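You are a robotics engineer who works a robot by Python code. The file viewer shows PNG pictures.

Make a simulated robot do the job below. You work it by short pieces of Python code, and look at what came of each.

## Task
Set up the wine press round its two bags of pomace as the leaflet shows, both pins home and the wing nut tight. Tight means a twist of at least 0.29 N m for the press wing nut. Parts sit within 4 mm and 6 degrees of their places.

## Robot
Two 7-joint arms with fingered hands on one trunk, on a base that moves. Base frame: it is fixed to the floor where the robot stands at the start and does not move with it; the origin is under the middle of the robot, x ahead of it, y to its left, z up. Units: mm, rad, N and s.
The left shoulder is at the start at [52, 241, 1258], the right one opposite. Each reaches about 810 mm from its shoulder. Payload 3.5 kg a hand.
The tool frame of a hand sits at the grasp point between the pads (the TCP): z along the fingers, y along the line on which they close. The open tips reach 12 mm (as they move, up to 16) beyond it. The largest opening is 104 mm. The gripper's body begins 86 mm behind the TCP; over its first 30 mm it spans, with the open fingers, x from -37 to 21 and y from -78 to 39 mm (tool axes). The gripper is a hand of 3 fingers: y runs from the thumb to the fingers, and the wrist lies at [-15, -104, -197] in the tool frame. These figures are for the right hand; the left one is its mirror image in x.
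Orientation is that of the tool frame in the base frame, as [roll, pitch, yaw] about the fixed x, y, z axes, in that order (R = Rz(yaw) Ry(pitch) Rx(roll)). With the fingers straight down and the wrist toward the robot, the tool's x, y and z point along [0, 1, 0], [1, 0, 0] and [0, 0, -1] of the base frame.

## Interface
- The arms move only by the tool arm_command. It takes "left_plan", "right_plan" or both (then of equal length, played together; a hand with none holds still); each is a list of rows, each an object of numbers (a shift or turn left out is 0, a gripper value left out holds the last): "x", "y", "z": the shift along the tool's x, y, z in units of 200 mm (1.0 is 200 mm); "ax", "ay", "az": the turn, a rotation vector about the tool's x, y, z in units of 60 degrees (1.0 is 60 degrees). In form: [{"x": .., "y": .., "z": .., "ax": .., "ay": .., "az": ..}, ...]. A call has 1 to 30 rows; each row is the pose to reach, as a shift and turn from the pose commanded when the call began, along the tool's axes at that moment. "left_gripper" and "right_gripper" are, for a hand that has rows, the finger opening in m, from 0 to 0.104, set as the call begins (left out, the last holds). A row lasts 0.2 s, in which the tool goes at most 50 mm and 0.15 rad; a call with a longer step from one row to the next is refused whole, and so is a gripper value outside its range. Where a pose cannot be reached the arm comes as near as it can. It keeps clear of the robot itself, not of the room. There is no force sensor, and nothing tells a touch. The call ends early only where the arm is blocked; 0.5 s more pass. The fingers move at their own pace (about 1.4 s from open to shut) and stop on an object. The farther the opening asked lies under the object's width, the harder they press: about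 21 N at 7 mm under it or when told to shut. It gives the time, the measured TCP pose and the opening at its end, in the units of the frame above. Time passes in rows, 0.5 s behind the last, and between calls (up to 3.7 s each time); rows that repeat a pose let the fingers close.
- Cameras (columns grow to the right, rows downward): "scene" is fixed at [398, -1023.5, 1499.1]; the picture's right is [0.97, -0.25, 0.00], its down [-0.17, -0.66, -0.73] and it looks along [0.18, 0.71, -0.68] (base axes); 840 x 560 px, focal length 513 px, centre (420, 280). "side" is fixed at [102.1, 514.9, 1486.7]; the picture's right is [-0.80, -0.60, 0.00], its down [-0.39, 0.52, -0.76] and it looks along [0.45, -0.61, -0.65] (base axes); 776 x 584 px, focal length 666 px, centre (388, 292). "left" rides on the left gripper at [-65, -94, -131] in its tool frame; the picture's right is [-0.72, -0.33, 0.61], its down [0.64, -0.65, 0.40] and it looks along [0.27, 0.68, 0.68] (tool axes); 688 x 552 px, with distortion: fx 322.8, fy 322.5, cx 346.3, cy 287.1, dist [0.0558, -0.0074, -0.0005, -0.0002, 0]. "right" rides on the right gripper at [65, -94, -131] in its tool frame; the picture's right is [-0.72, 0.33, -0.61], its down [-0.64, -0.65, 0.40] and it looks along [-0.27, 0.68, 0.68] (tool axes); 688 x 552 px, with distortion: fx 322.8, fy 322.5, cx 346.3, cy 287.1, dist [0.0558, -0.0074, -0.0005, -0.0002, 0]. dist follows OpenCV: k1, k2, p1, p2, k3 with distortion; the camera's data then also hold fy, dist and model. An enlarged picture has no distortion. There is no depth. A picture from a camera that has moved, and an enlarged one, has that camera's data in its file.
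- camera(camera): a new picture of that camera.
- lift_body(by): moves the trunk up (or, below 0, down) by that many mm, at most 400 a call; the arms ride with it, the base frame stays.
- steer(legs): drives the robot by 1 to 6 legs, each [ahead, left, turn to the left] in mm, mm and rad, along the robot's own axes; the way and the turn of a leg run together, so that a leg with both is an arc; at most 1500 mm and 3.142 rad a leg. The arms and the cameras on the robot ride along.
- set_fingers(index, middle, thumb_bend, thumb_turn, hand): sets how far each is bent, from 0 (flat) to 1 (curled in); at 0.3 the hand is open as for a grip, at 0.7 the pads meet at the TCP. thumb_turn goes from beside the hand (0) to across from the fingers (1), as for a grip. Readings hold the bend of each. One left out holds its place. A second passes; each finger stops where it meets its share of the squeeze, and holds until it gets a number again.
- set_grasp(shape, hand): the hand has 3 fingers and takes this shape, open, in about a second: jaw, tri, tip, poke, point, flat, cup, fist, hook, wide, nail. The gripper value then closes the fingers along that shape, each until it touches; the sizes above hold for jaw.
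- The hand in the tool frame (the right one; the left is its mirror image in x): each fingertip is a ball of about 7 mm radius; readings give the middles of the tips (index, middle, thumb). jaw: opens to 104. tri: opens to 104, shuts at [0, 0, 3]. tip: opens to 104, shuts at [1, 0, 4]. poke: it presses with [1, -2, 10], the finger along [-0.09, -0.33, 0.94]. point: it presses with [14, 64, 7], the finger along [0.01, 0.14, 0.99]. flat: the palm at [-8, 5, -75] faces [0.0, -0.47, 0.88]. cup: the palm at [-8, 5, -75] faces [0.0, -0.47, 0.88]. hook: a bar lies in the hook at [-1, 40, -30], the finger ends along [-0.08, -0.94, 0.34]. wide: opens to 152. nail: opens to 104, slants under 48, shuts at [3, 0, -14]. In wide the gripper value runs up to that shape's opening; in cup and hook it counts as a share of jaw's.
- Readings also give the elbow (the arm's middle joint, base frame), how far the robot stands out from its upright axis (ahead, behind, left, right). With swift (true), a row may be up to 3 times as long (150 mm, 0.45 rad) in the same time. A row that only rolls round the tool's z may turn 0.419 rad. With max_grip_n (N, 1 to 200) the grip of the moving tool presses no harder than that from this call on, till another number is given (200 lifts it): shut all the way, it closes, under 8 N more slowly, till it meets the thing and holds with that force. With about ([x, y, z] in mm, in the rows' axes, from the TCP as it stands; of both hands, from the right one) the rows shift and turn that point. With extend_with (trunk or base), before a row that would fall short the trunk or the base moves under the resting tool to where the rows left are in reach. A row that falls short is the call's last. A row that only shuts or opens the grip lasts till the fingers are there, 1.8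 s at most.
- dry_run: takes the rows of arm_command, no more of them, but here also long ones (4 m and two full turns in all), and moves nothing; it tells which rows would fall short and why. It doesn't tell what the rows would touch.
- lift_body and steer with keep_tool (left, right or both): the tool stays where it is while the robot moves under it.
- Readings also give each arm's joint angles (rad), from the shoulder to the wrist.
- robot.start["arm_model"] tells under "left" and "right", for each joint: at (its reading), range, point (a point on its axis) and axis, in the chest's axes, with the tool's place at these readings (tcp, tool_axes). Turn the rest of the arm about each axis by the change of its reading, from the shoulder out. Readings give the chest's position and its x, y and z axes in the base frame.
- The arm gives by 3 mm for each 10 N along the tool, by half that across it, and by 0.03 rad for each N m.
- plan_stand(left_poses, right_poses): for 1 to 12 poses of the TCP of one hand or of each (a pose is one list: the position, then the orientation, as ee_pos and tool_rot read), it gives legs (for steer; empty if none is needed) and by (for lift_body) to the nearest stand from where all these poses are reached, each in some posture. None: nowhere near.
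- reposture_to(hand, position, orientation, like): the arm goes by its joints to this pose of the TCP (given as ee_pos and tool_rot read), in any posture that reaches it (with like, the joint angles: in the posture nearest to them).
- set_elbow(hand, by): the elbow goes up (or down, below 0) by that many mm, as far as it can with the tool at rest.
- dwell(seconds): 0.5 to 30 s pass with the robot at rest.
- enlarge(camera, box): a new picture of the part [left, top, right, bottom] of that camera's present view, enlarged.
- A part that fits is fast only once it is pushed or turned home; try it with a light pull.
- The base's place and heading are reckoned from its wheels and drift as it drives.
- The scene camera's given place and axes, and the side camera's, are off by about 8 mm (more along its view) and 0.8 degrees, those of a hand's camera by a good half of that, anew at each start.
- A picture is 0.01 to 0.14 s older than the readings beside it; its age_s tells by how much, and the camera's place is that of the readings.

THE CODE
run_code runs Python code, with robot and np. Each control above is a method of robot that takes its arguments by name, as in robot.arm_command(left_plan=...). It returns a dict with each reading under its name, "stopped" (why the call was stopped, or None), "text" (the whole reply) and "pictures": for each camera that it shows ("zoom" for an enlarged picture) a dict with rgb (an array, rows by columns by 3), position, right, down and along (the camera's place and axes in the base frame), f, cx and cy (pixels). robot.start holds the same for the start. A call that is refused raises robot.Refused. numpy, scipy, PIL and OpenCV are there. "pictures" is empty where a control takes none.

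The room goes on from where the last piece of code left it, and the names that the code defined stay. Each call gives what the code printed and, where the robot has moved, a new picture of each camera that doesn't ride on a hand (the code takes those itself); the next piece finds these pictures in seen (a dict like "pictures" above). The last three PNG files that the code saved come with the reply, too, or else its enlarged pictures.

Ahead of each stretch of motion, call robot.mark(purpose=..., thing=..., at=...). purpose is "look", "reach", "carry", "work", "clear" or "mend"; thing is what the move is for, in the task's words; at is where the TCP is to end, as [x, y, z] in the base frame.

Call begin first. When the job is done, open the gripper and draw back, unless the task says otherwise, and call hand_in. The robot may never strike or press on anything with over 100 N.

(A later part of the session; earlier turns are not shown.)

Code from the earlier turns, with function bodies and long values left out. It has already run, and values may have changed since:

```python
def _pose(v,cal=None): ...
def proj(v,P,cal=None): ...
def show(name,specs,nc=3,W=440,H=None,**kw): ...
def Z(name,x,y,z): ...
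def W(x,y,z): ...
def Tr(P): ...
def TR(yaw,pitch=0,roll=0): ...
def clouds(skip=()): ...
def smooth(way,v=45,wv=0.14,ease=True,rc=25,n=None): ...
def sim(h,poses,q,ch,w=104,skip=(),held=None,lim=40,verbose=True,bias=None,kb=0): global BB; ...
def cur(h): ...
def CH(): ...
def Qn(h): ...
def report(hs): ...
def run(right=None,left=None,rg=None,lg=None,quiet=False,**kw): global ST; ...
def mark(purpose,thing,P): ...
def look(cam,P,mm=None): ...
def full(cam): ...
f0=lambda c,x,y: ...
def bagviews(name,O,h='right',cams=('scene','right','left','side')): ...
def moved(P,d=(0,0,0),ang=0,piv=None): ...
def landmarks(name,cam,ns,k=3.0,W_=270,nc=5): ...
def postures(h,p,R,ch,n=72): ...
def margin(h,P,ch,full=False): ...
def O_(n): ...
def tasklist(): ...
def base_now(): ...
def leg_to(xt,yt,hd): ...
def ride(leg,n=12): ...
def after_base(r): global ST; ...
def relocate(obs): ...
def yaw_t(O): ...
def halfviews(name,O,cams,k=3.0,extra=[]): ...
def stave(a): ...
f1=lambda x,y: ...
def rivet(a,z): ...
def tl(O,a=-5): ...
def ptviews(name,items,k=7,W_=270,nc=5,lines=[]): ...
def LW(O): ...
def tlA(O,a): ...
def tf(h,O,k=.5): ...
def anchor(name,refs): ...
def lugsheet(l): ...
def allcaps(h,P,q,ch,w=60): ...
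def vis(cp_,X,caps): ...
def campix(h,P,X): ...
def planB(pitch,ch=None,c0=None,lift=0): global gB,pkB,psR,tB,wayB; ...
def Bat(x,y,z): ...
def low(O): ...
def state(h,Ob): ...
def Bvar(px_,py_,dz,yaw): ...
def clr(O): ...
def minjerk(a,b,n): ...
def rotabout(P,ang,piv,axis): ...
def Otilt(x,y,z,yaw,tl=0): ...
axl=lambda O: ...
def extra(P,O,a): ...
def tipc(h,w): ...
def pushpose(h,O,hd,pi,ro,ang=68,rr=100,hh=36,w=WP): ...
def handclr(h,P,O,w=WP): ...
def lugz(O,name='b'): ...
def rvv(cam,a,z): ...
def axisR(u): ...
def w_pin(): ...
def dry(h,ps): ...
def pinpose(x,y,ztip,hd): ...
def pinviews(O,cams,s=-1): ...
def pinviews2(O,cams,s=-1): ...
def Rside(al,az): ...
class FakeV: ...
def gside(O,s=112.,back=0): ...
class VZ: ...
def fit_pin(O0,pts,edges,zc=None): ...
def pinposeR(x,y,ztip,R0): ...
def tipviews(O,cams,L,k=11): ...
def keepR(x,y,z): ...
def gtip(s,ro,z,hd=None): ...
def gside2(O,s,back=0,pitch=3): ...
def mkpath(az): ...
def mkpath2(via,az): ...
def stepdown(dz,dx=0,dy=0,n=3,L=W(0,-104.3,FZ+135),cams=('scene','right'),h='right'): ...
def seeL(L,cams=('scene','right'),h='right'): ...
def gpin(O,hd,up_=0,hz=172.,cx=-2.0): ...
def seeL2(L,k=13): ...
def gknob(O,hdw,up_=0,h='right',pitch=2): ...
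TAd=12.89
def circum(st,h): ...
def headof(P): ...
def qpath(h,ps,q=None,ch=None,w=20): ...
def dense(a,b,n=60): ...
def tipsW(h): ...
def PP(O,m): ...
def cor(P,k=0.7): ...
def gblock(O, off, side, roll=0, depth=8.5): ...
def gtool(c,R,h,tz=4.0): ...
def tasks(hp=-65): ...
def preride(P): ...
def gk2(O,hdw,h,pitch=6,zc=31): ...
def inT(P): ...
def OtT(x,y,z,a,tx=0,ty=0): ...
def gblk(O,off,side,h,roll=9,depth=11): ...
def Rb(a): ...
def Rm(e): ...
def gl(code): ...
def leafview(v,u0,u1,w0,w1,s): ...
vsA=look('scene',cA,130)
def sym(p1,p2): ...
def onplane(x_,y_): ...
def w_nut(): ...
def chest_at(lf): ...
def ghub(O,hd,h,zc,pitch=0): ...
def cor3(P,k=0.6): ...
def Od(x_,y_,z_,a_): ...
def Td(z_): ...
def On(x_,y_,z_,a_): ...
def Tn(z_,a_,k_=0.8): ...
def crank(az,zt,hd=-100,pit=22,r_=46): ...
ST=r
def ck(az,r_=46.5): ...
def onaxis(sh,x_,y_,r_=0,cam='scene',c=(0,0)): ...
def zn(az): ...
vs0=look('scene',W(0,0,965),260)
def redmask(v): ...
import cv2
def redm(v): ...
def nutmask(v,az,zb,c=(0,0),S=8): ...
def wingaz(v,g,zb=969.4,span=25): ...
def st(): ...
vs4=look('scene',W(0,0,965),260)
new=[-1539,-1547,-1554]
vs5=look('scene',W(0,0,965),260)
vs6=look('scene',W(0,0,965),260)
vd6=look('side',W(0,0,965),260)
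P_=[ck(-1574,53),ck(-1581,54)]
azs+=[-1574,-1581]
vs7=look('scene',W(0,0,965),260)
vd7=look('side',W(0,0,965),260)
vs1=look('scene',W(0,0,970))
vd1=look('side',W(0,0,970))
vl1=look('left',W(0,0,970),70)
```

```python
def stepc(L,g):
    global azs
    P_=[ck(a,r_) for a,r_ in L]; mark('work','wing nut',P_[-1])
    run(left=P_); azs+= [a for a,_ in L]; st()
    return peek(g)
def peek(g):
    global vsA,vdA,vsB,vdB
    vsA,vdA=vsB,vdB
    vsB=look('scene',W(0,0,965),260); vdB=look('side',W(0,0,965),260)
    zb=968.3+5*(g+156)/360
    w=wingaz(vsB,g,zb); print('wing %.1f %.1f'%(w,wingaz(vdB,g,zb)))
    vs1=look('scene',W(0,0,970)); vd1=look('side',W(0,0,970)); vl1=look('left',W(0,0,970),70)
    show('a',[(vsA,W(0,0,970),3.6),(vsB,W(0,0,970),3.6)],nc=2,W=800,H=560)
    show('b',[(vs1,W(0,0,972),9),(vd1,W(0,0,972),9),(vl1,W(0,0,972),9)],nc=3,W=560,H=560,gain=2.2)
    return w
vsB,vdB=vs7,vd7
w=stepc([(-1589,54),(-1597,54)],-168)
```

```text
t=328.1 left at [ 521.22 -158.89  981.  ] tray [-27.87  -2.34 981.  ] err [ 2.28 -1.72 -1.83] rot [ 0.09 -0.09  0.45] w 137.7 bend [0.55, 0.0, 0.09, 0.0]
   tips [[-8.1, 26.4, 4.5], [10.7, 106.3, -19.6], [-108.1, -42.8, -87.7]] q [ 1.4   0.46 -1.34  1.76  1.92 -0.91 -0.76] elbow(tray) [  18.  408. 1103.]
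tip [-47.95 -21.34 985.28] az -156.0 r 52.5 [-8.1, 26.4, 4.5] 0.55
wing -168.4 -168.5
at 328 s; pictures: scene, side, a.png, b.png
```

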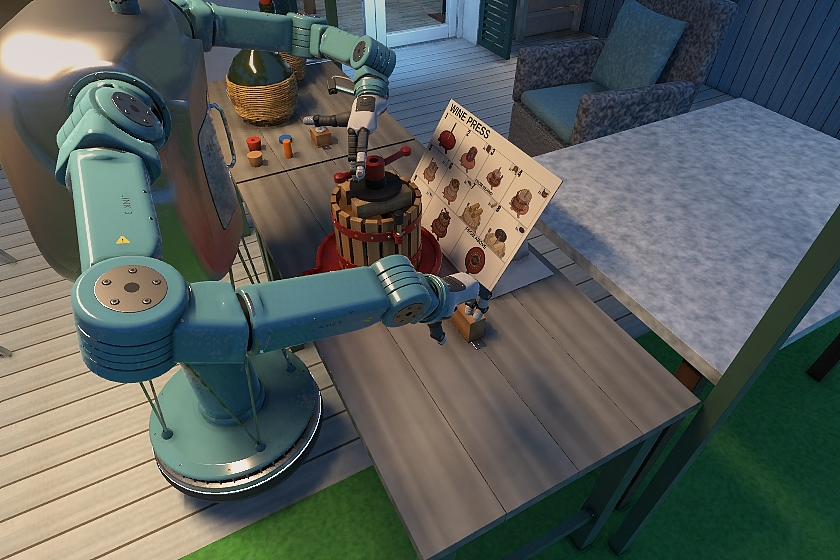

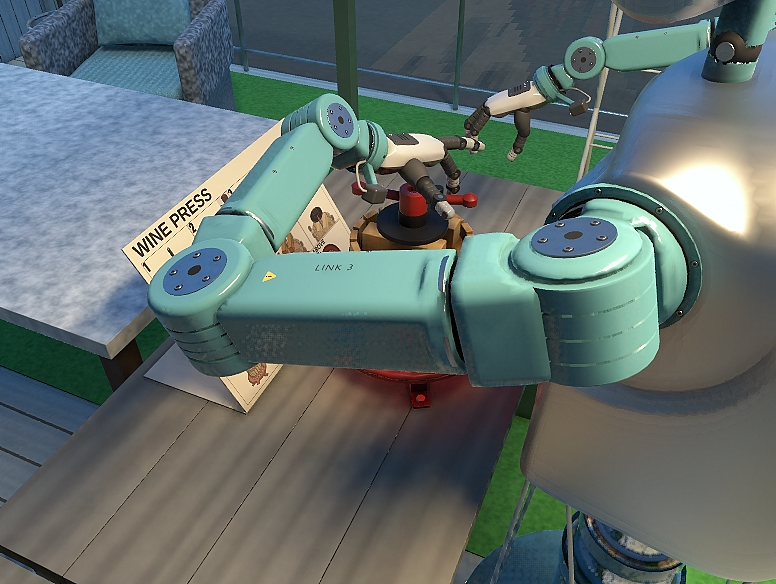

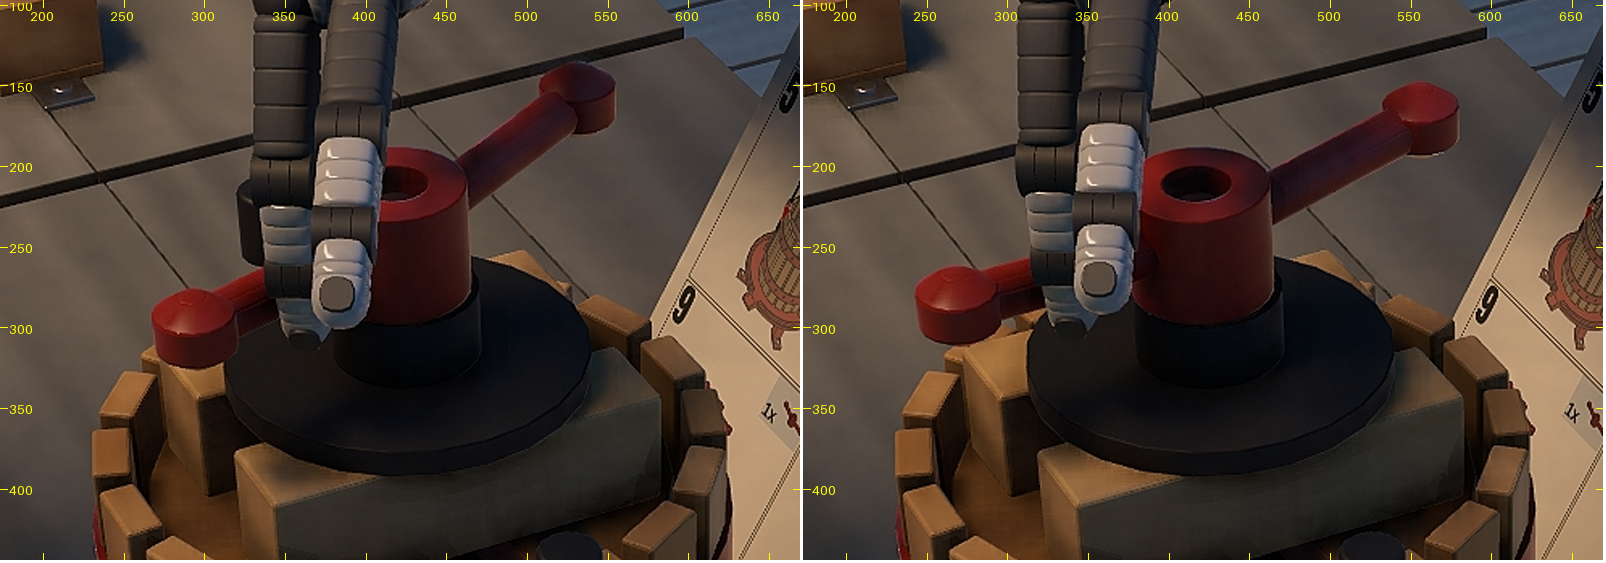

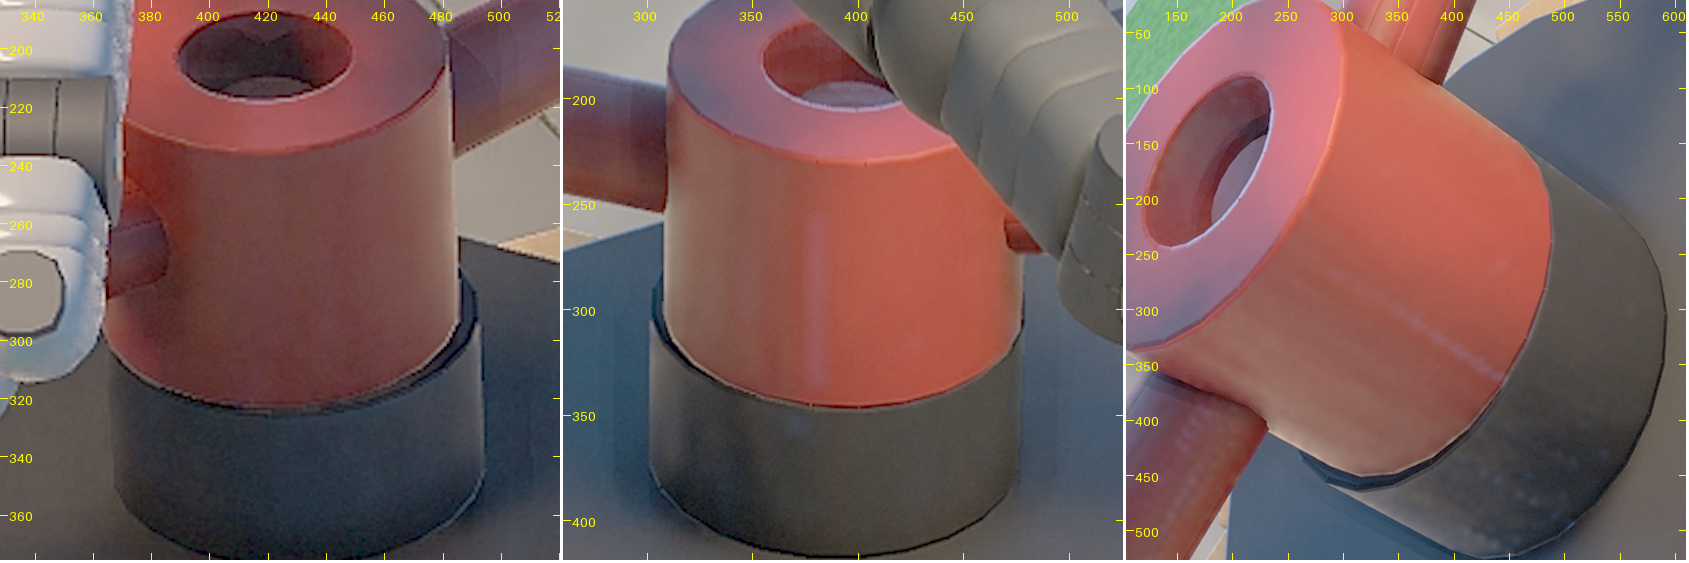

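```python
def shiftof(va,vb,P,half=22):
    u,v_=proj(va,P); u=int(u); v_=int(v_)
    a=cv2.cvtColor(va.rgb,cv2.COLOR_RGB2GRAY).astype(np.float32); b=cv2.cvtColor(vb.rgb,cv2.COLOR_RGB2GRAY).astype(np.float32)
    a=cv2.GaussianBlur(a,(0,0),1); b=cv2.GaussianBlur(b,(0,0),1)
    t=a[v_-half:v_+half,u-half:u+half]; m=10
    s=b[v_-half-m:v_+half+m,u-half-m:u+half+m]; r=cv2.matchTemplate(s,t,cv2.TM_CCOEFF_NORMED)
    j,i=np.unravel_index(r.argmax(),r.shape)
    def sub(l,c,rr): return 0.5*(l-rr)/(l-2*c+rr)
    dx=i-m+(sub(r[j,i-1],r[j,i],r[j,i+1]) if 0<i<2*m else 0); dy=j-m+(sub(r[j-1,i],r[j,i],r[j+1,i]) if 0<j<2*m else 0)
    p,R=_pose(va); k=((np.array(P)-p)@R[:,2])/va.f
    return np.round([dx*k,dy*k,r.max()],2)
PTS={'blockR front':W(-58,-43,940),'blockR back':W(58,-43,940),'disc edge':W(-25,-46,946),'stave':W(-60,-75,920)}
def stack(va,vb): print({k:list(shiftof(va,vb,P)) for k,P in PTS.items()})
stack(vs0,vs7); stack(vs0,vsB)
w=stepc([(-1603,54),(-1609,54)],-178); stack(vs0,vsB)
```

```text
{'blockR front': [np.float64(-0.68), np.float64(1.86), np.float64(0.78)], 'blockR back': [np.float64(0.14), np.float64(-0.11), np.float64(0.91)], 'disc edge': [np.float64(0.03), np.float64(0.03), np.float64(0.95)], 'stave': [np.float64(-0.0), np.float64(0.01), np.float64(1.0)]}
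{'blockR front': [np.float64(-0.24), np.float64(0.19), np.float64(0.98)], 'blockR back': [np.float64(0.04), np.float64(-0.08), np.float64(0.91)], 'disc edge': [np.float64(-0.01), np.float64(0.06), np.float64(0.99)], 'stave': [np.float64(-0.0), np.float64(0.01), np.float64(1.0)]}
t=328.9 left at [ 516.17 -150.25  981.6 ] tray [-30.86   7.2  981.6 ] err [ 2.86 -2.87 -1.07] rot [ 0.06 -0.2   0.85] w 139.8 bend [0.52, 0.0, 0.09, 0.0]
   tips [[-7.0, 28.7, 5.0], [10.7, 106.3, -19.6], [-108.1, -42.8, -87.7]] q [ 1.39  0.5  -1.33  1.8   1.91 -0.9  -0.74] elbow(tray) [  17.  416. 1101.]
tip [-51.   -14.51 986.14] az -164.1 r 53.0 [-7.0, 28.7, 5.0] 0.52
wing -175.5 -175.6
{'blockR front': [np.float64(-0.36), np.float64(0.1), np.float64(0.99)], 'blockR back': [np.float64(0.02), np.float64(-0.06), np.float64(0.87)], 'disc edge': [np.float64(-0.09), np.float64(0.08), np.float64(0.99)], 'stave': [np.float64(-0.0), np.float64(0.01), np.float64(1.0)]}
at 329 s; pictures: scene, side, a.png, b.png
```

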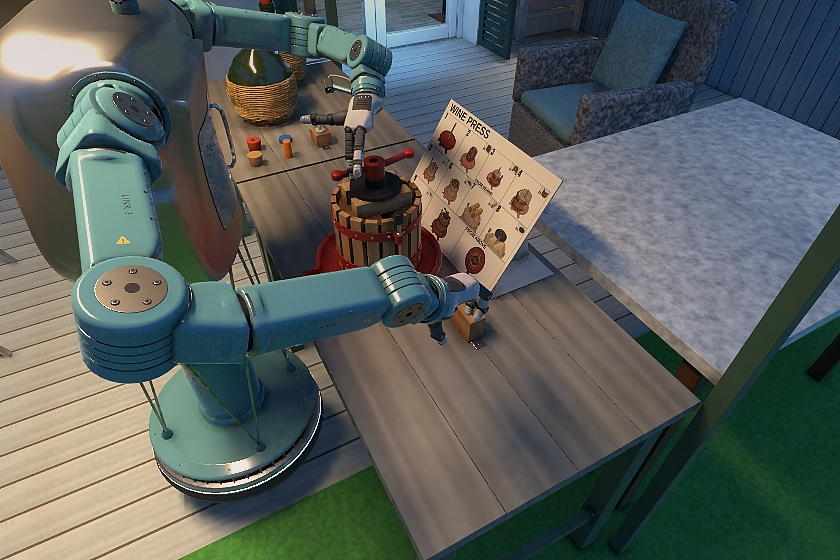

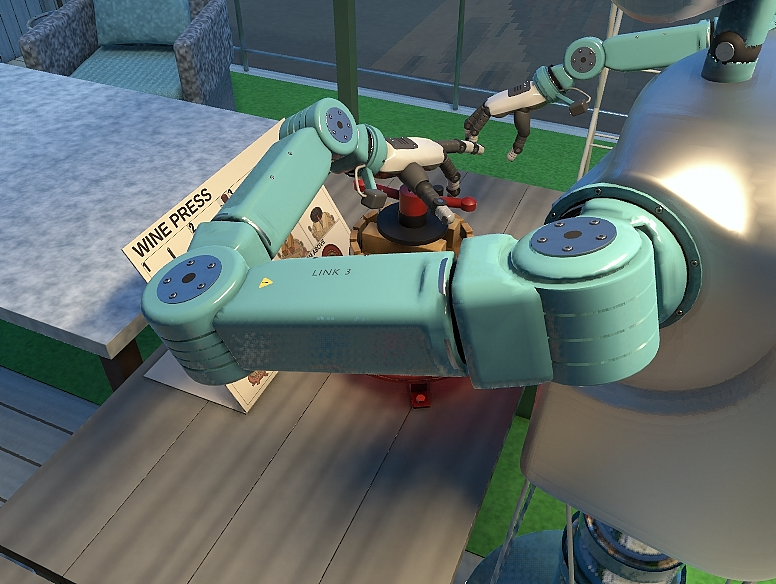

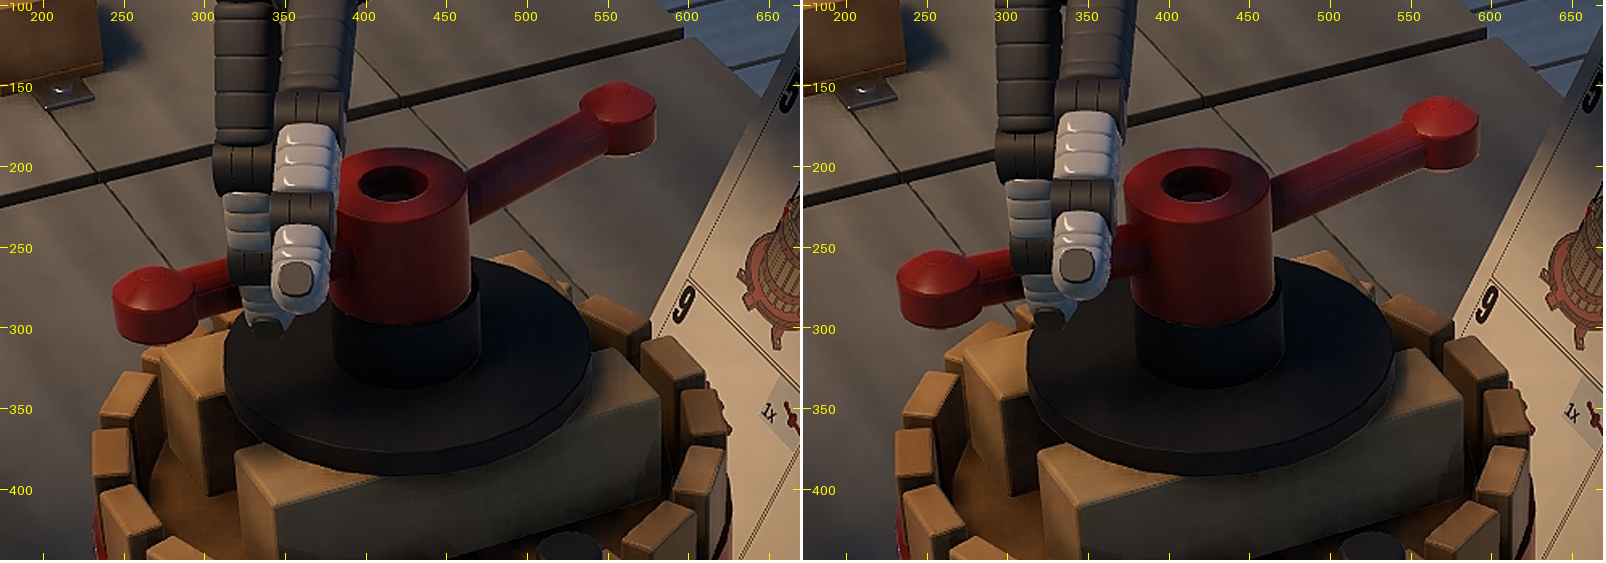

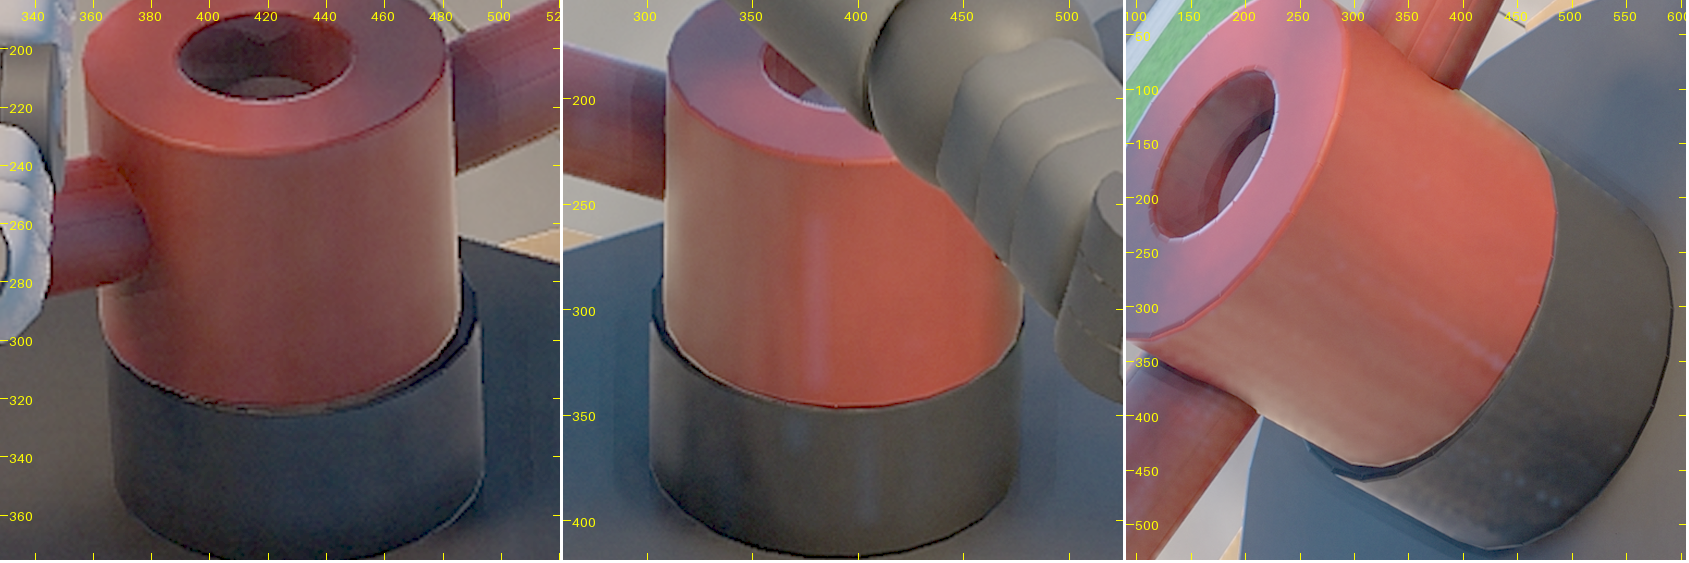

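```python
print(ST['left_joint angles'])
w=stepc([(-1616,54),(-1623,54)],-183); stack(vs0,vsB); print(ST['left_joint angles'])
```

```text
[1.393, 0.497, -1.335, 1.798, 1.911, -0.904, -0.744]
t=329.8 left at [ 514.24 -140.34  981.2 ] tray [-30.53  17.3  981.2 ] err [ 4.75 -5.55 -1.27] rot [ 0.08 -0.14  1.14] w 142.6 bend [0.48, 0.0, 0.09, 0.0]
   tips [[-7.2, 33.9, 5.0], [10.7, 106.3, -19.6], [-108.1, -42.8, -87.7]] q [ 1.38  0.54 -1.33  1.84  1.91 -0.9  -0.74] elbow(tray) [  15.  429. 1104.]
tip [-53.11  -8.73 987.43] az -170.7 r 53.8 [-7.2, 33.9, 5.0] 0.48
wing -183.2 -183.4
{'blockR front': [np.float64(-0.34), np.float64(0.13), np.float64(1.0)], 'blockR back': [np.float64(0.03), np.float64(0.1), np.float64(0.71)], 'disc edge': [np.float64(-0.16), np.float64(0.11), np.float64(0.99)], 'stave': [np.float64(-0.0), np.float64(0.01), np.float64(1.0)]}
[1.384, 0.539, -1.328, 1.838, 1.909, -0.904, -0.74]
at 330 s; pictures: scene, side, a.png, b.png
```

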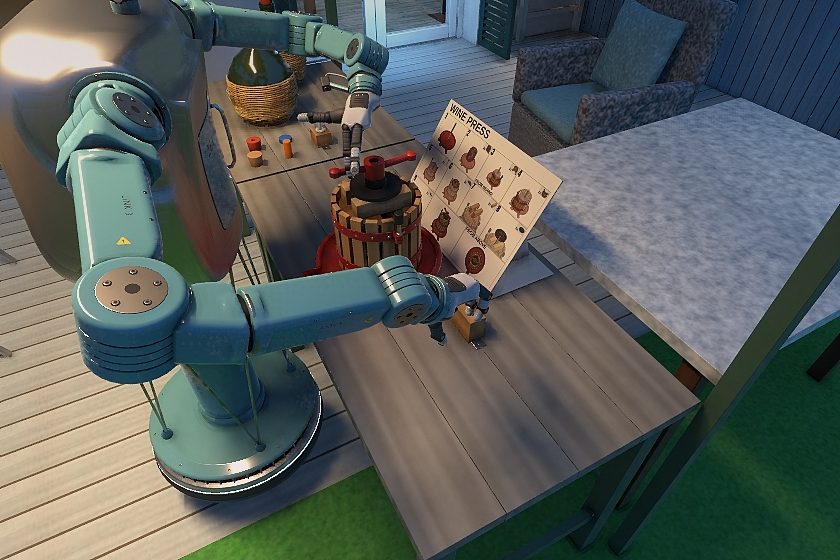

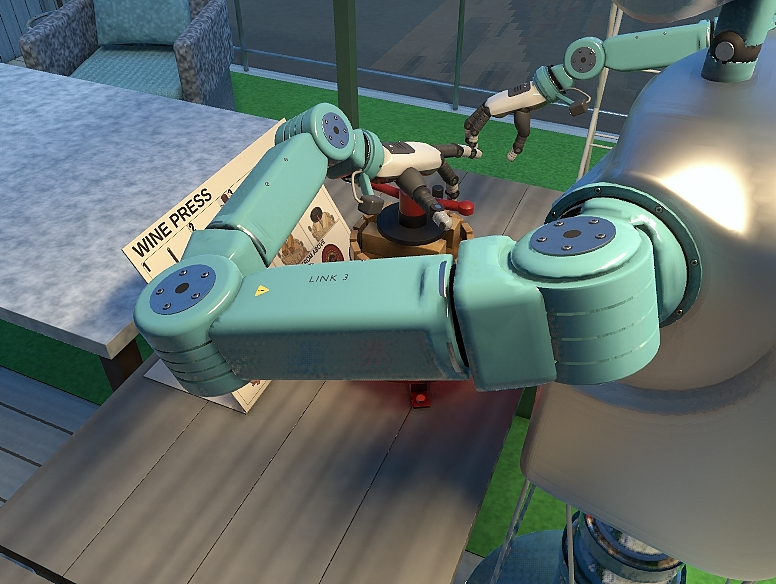

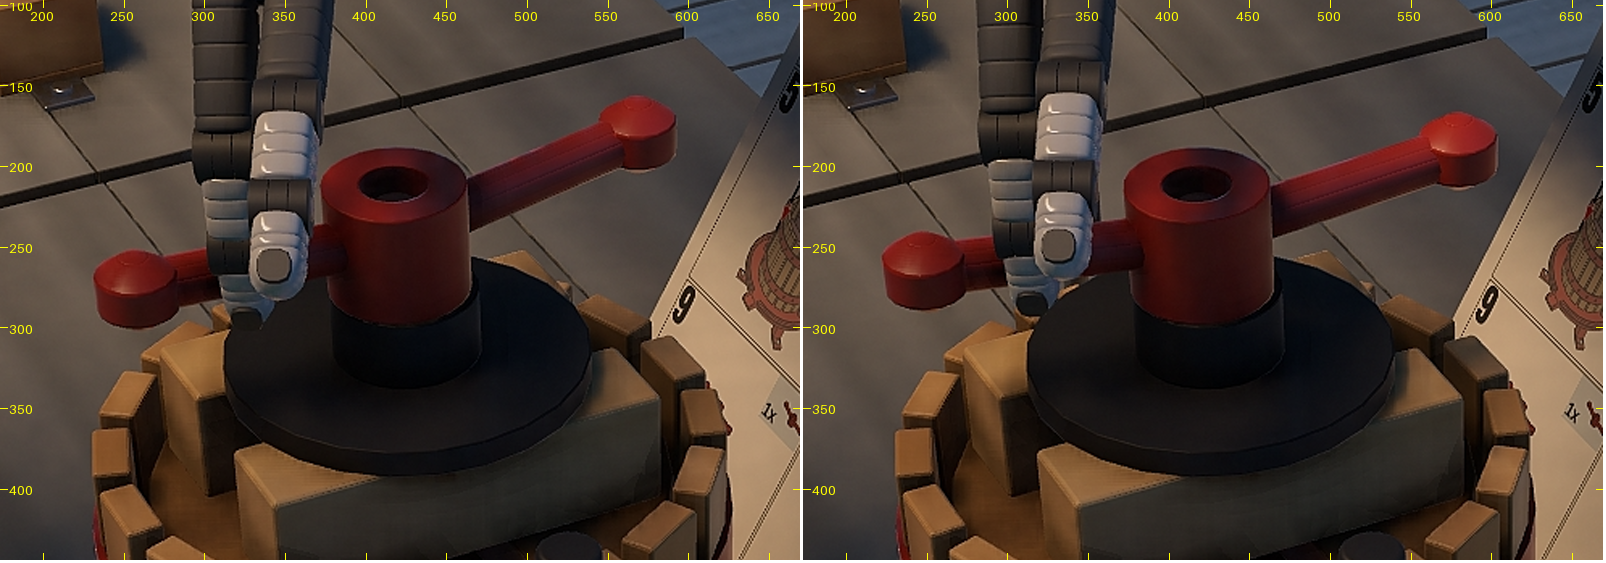

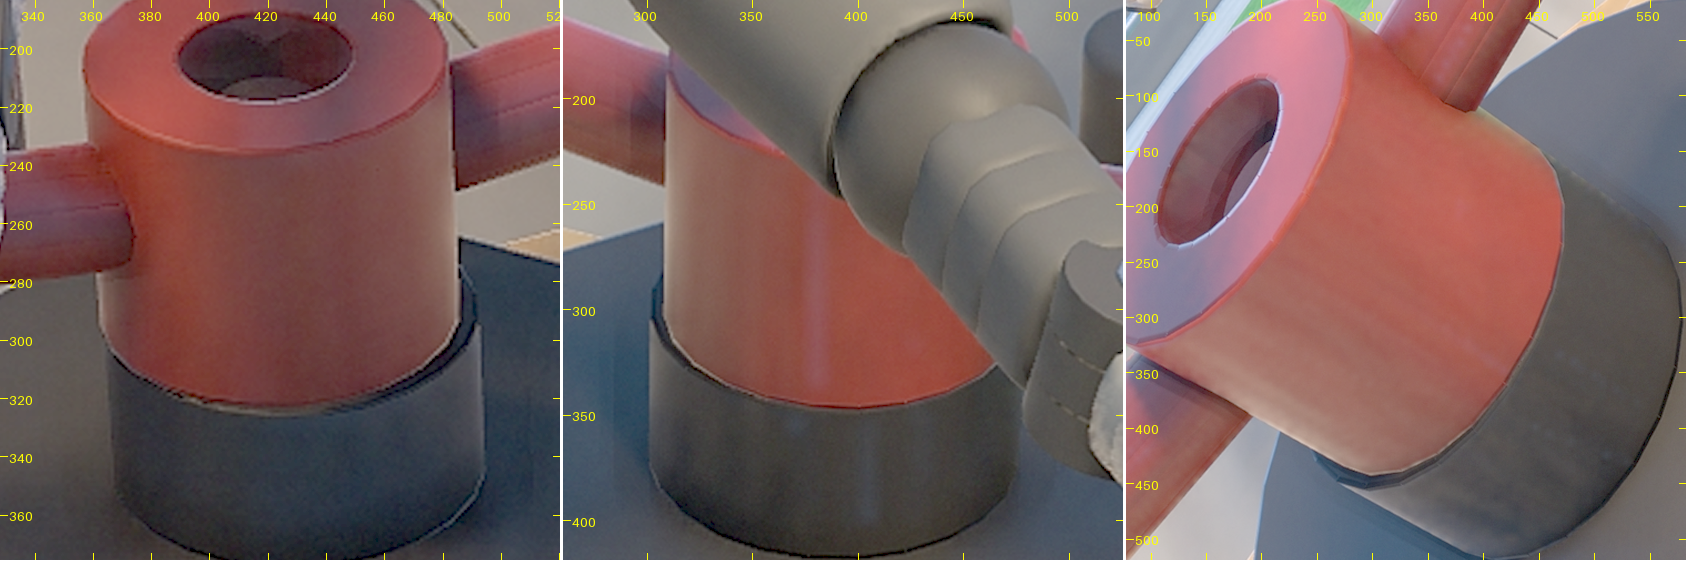

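```python
mark('work','wing nut',cur('left'))
r=robot.set_fingers(index=0.66,hand='left'); ST=r
report(['left']); st(); print(ST['chest position'],ST['right_ee_pos']); print(r['text'][:300])
w=peek(-190); stack(vs0,vsB)
```

```text
t=330.6 left at [ 513.25 -139.73  980.9 ] tray [-31.36  18.11 980.9 ] err [ 3.76 -4.94 -1.57] rot [ 0.26 -0.14  0.97] w 143.8 bend [0.48, 0.0, 0.09, 0.0]
   tips [[-4.7, 33.4, 5.9], [10.7, 106.3, -19.6], [-108.1, -42.8, -87.7]] q [ 1.38  0.54 -1.33  1.84  1.91 -0.91 -0.74] elbow(tray) [  15.  429. 1104.]
tip [-51.75  -8.92 986.02] az -170.2 r 52.5 [-4.7, 33.4, 5.9] 0.48
[171.0, -89.4, 1187.3] [607.5, -493.7, 889.3]
time: 330.6
left_ee_pos: [512.2, -136.0, 980.9]
left_tool_rot: [2.815, -0.001, -0.275]
left_grip_width: 143.8
left_shape: fingers
left_bend: [0.48, 0.0, 0.09, 0.0]
left_fingertips: [[-4.7, 33.4, 5.9], [10.7, 106.3, -19.6], [-108.1, -42.8, -87.7]]
left_joint angles: [1.384, 0.539, -1.328, 1.84, 1.911
wing -183.1 -183.3
{'blockR front': [np.float64(-0.37), np.float64(0.12), np.float64(1.0)], 'blockR back': [np.float64(0.02), np.float64(0.12), np.float64(0.7)], 'disc edge': [np.float64(-0.13), np.float64(0.1), np.float64(0.99)], 'stave': [np.float64(-0.0), np.float64(0.01), np.float64(1.0)]}
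at 331 s; pictures: scene, side, a.png, b.png
```

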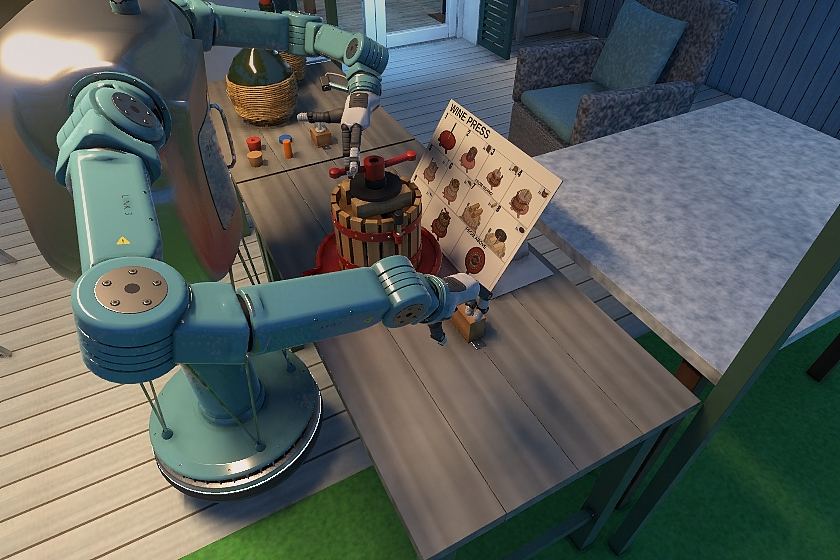

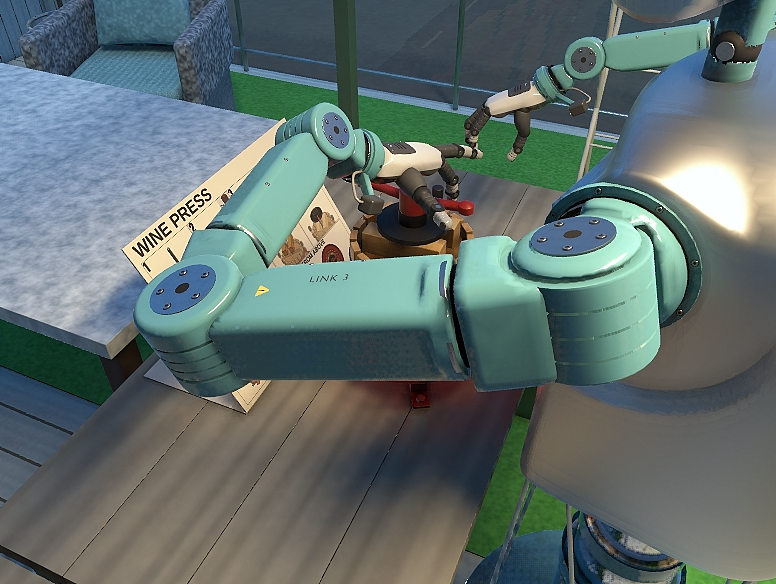

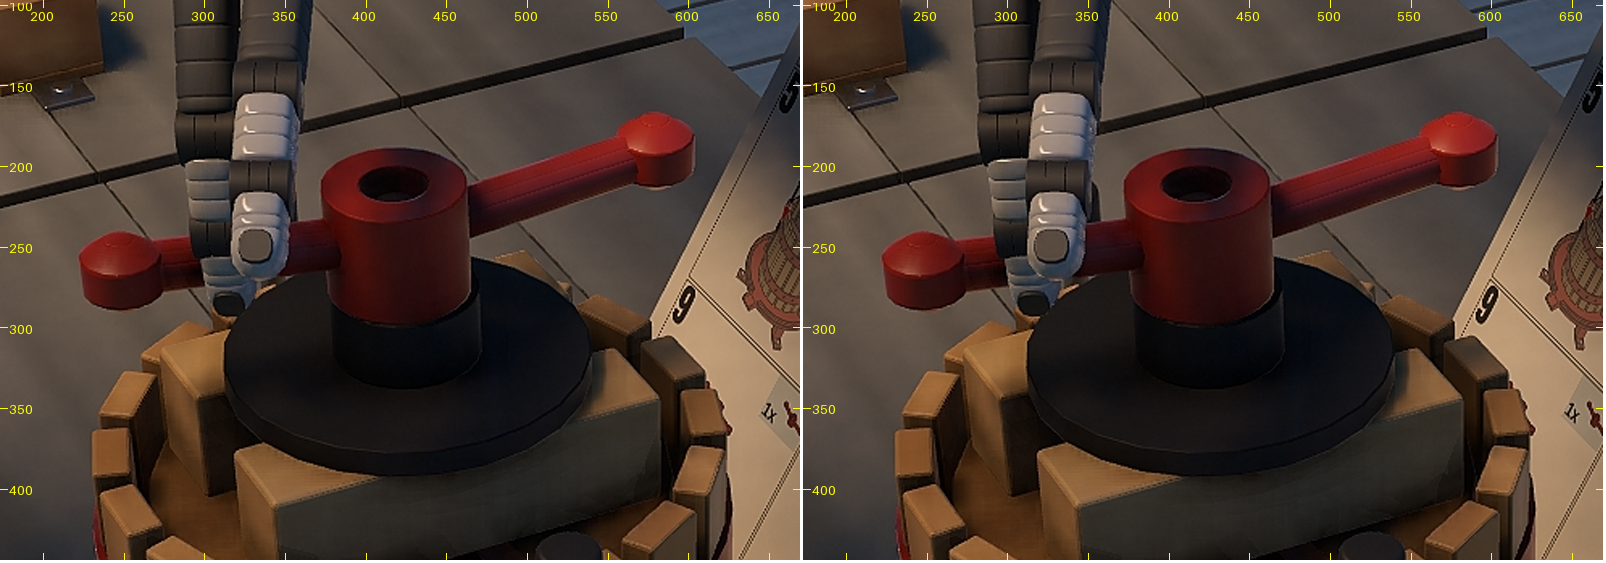

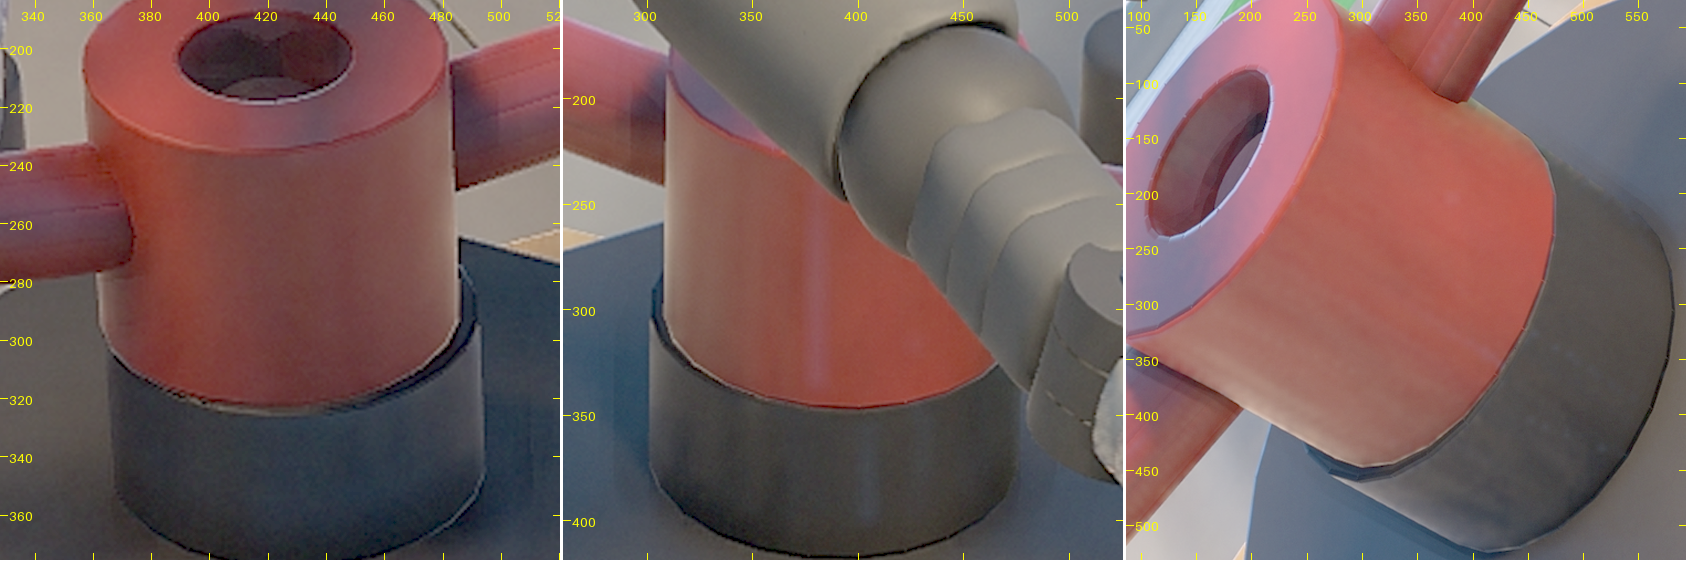

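```python
w=stepc([(-1629,55),(-1635,56)],-188); stack(vs0,vsB); print(ST['chest position'],ST['right_ee_pos'])
```

```text
t=331.5 left at [ 509.81 -130.61  980.3 ] tray [-32.68  27.77 980.3 ] err [ 3.08 -7.16 -2.01] rot [ 0.28 -0.08  1.19] w 146.7 bend [0.45, 0.0, 0.09, 0.0]
   tips [[-4.0, 39.1, 4.9], [10.7, 106.3, -19.6], [-108.1, -42.8, -87.7]] q [ 1.38  0.57 -1.32  1.87  1.91 -0.91 -0.74] elbow(tray) [  13.  440. 1102.]
tip [-54.79  -4.13 988.2 ] az -175.7 r 54.9 [-4.0, 39.1, 4.9] 0.45
wing -188.1 -188.3
{'blockR front': [np.float64(-0.39), np.float64(0.14), np.float64(0.99)], 'blockR back': [np.float64(-0.01), np.float64(0.05), np.float64(0.67)], 'disc edge': [np.float64(-0.25), np.float64(0.06), np.float64(0.98)], 'stave': [np.float64(0.0), np.float64(-0.0), np.float64(1.0)]}
[172.0, -89.7, 1188.5] [607.7, -494.3, 888.8]
at 332 s; pictures: scene, side, a.png, b.png
```

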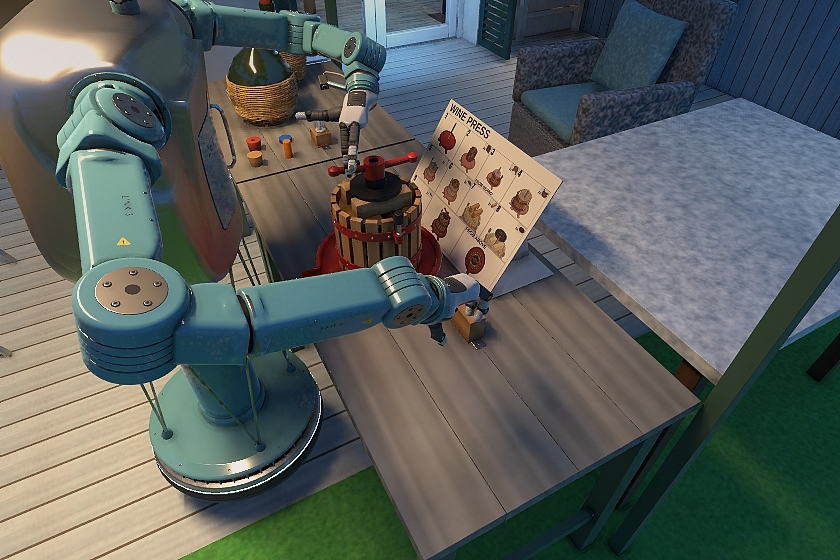

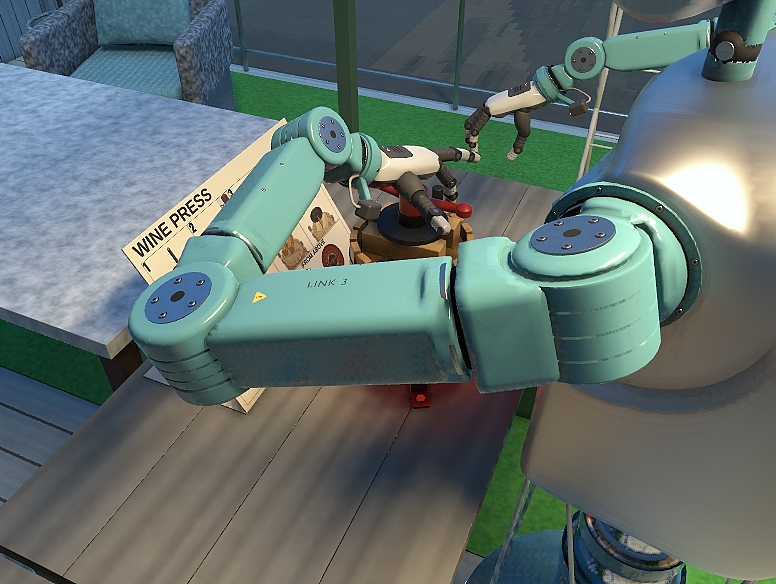

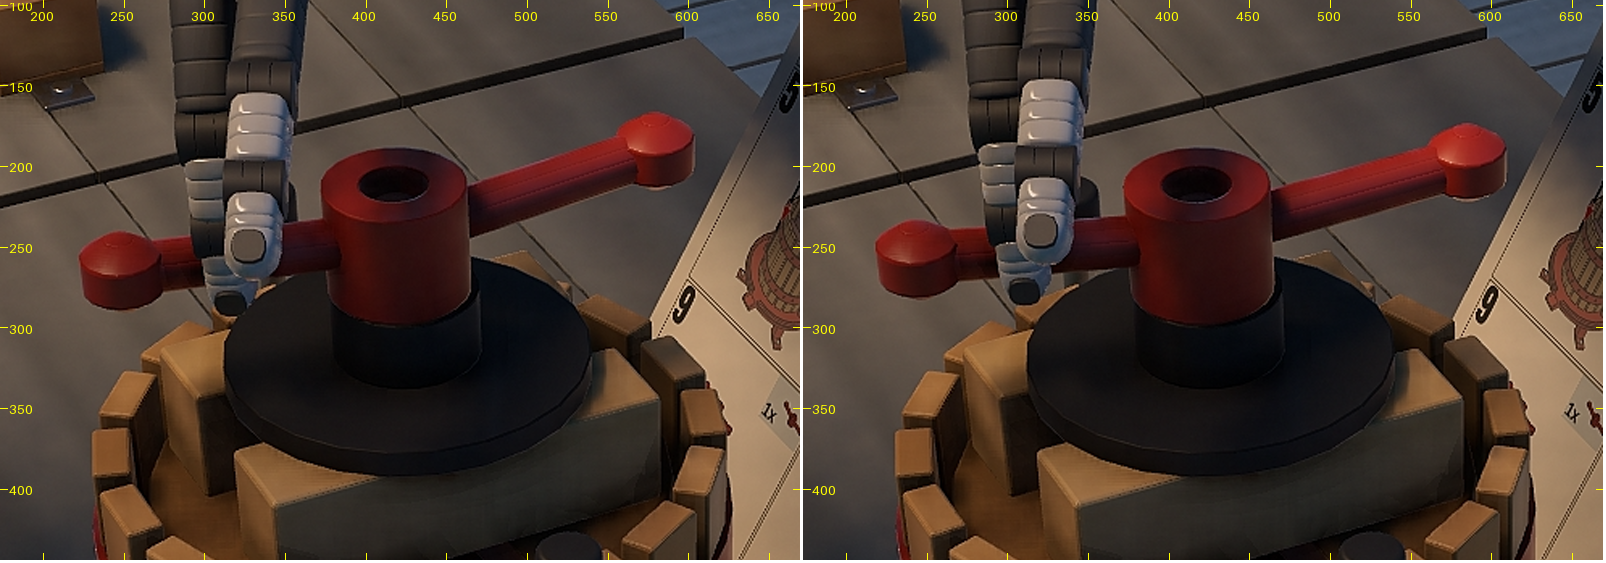

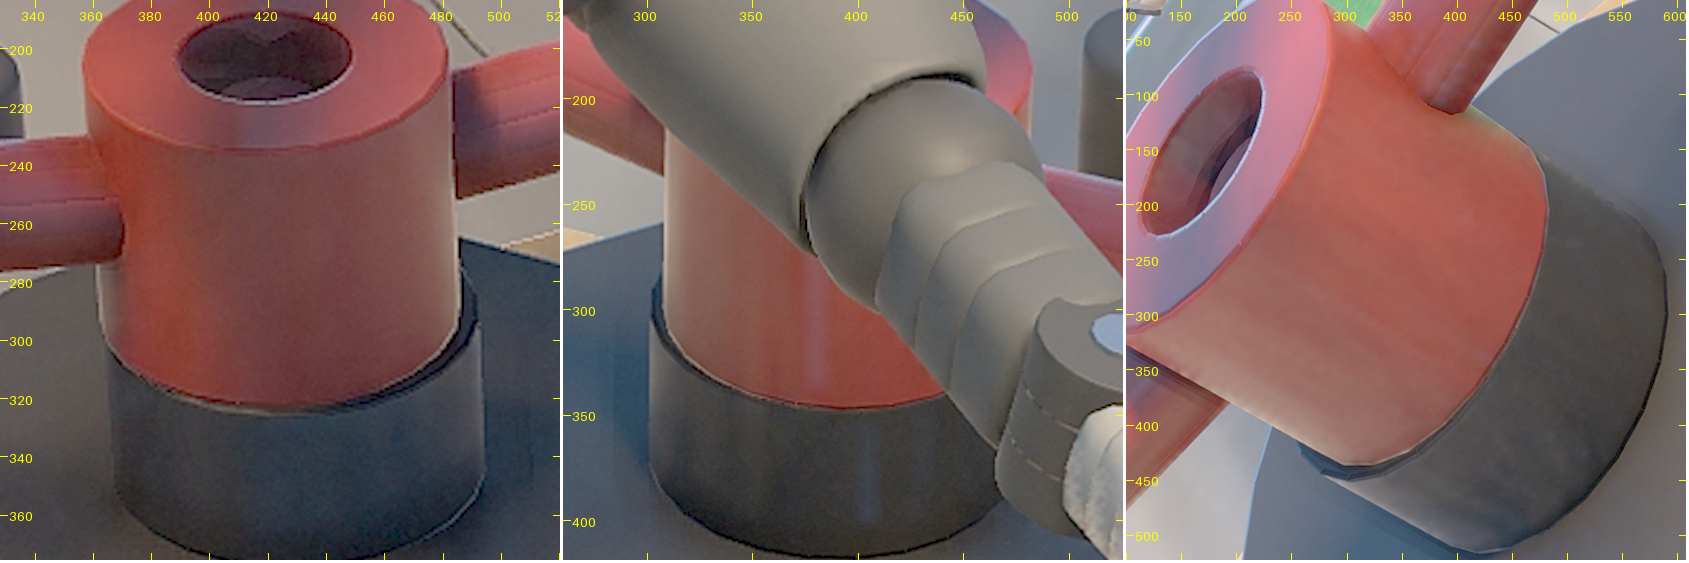

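```python
print(list(clouds(()).keys()))
print(Tr(tipsW('left')) if False else [Tr(t) for t in tipsW('left')])
vS=full('scene'); vD=full('side')
show('a',[(vS,(290,100),3)],nc=1,W=900,H=600)
```

```text
['spindle', 'tray', 'sock', 'leaflet', 'holder', 'airlock', 'foot', 'bag1', 'bag2', 'halfA', 'halfB', 'plateR', 'plateL', 'blockR', 'blockL', 'disc', 'nut', 'pin1', 'pin2']
[array([-54.79,  -4.13, 988.2 ]), array([ -68.79,  -60.1 , 1032.97]), array([ -94.32,  140.04, 1049.63])]
at 332 s; pictures: a.png
```

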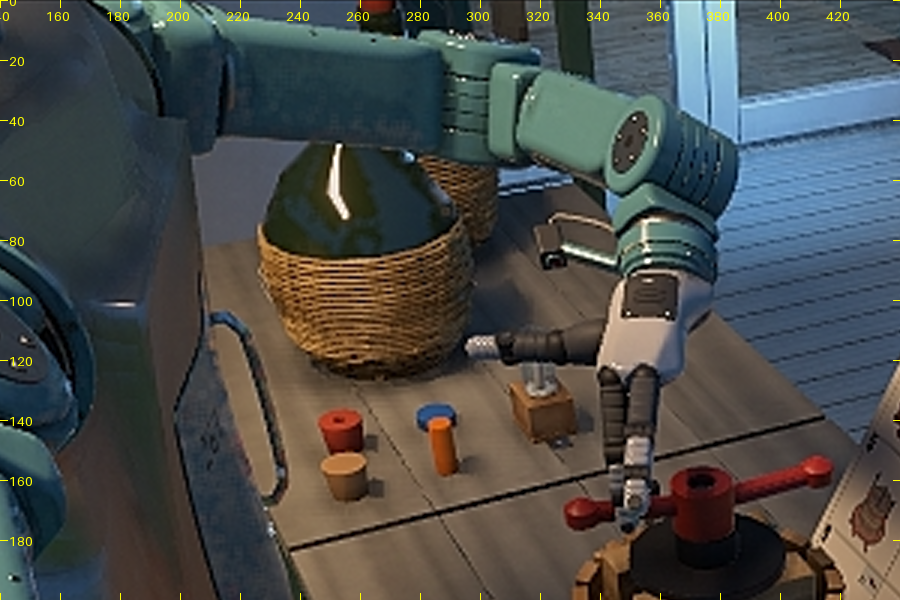

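```python
B_=Z('a',372,335,706); print('demijohn base',B_,Tr(B_))
for z in (950,1000,1050,1100,1150): print(z,Tr(Z('a',375,5,z)))
c0=cur('left'); p0_=Tr(c0[0]); print(p0_)
Rend=TR(-95+TAd,22)
way=[c0,(W(p0_[0]-1,p0_[1]-4,1030),c0[1]),(W(-10,150,1085),Rend)]
ps=smooth(way,v=40); print(len(ps))
q,_=sim('left',ps,Qn('left'),CH(),104); dry('left',ps)
```

```text
demijohn base [331.56 771.63 706.  ] [ -5.18 947.04 706.  ]
950 [ 149.61 1313.31  950.  ]
1000 [ 105.5  1121.31 1000.  ]
1050 [  61.4   929.31 1050.  ]
1100 [  17.29  737.31 1100.  ]
1150 [ -26.81  545.31 1150.  ]
[-34.09  35.44 982.31]
7
left rows 7 ikerr 0.0 q_end [ 1.5   1.13 -1.15  2.27  1.95 -0.81 -0.36] margin [1.47 0.99 1.27 0.24 0.89 1.05 2.26] elbow_end(tray) [ -55.  581. 1165.] maxdq 0.14
    [(27.5, 'tip-pin2', 0), (37.0, 'tip-disc', 0)]
every row is in reach
left fingertips at the last pose, as now bent (base frame): [[503.0, -42.0, 1094.0], [526.0, -92.0, 1142.0], [384.0, 53.0, 1150.0]]
at 332 s; pictures: scene, side
```

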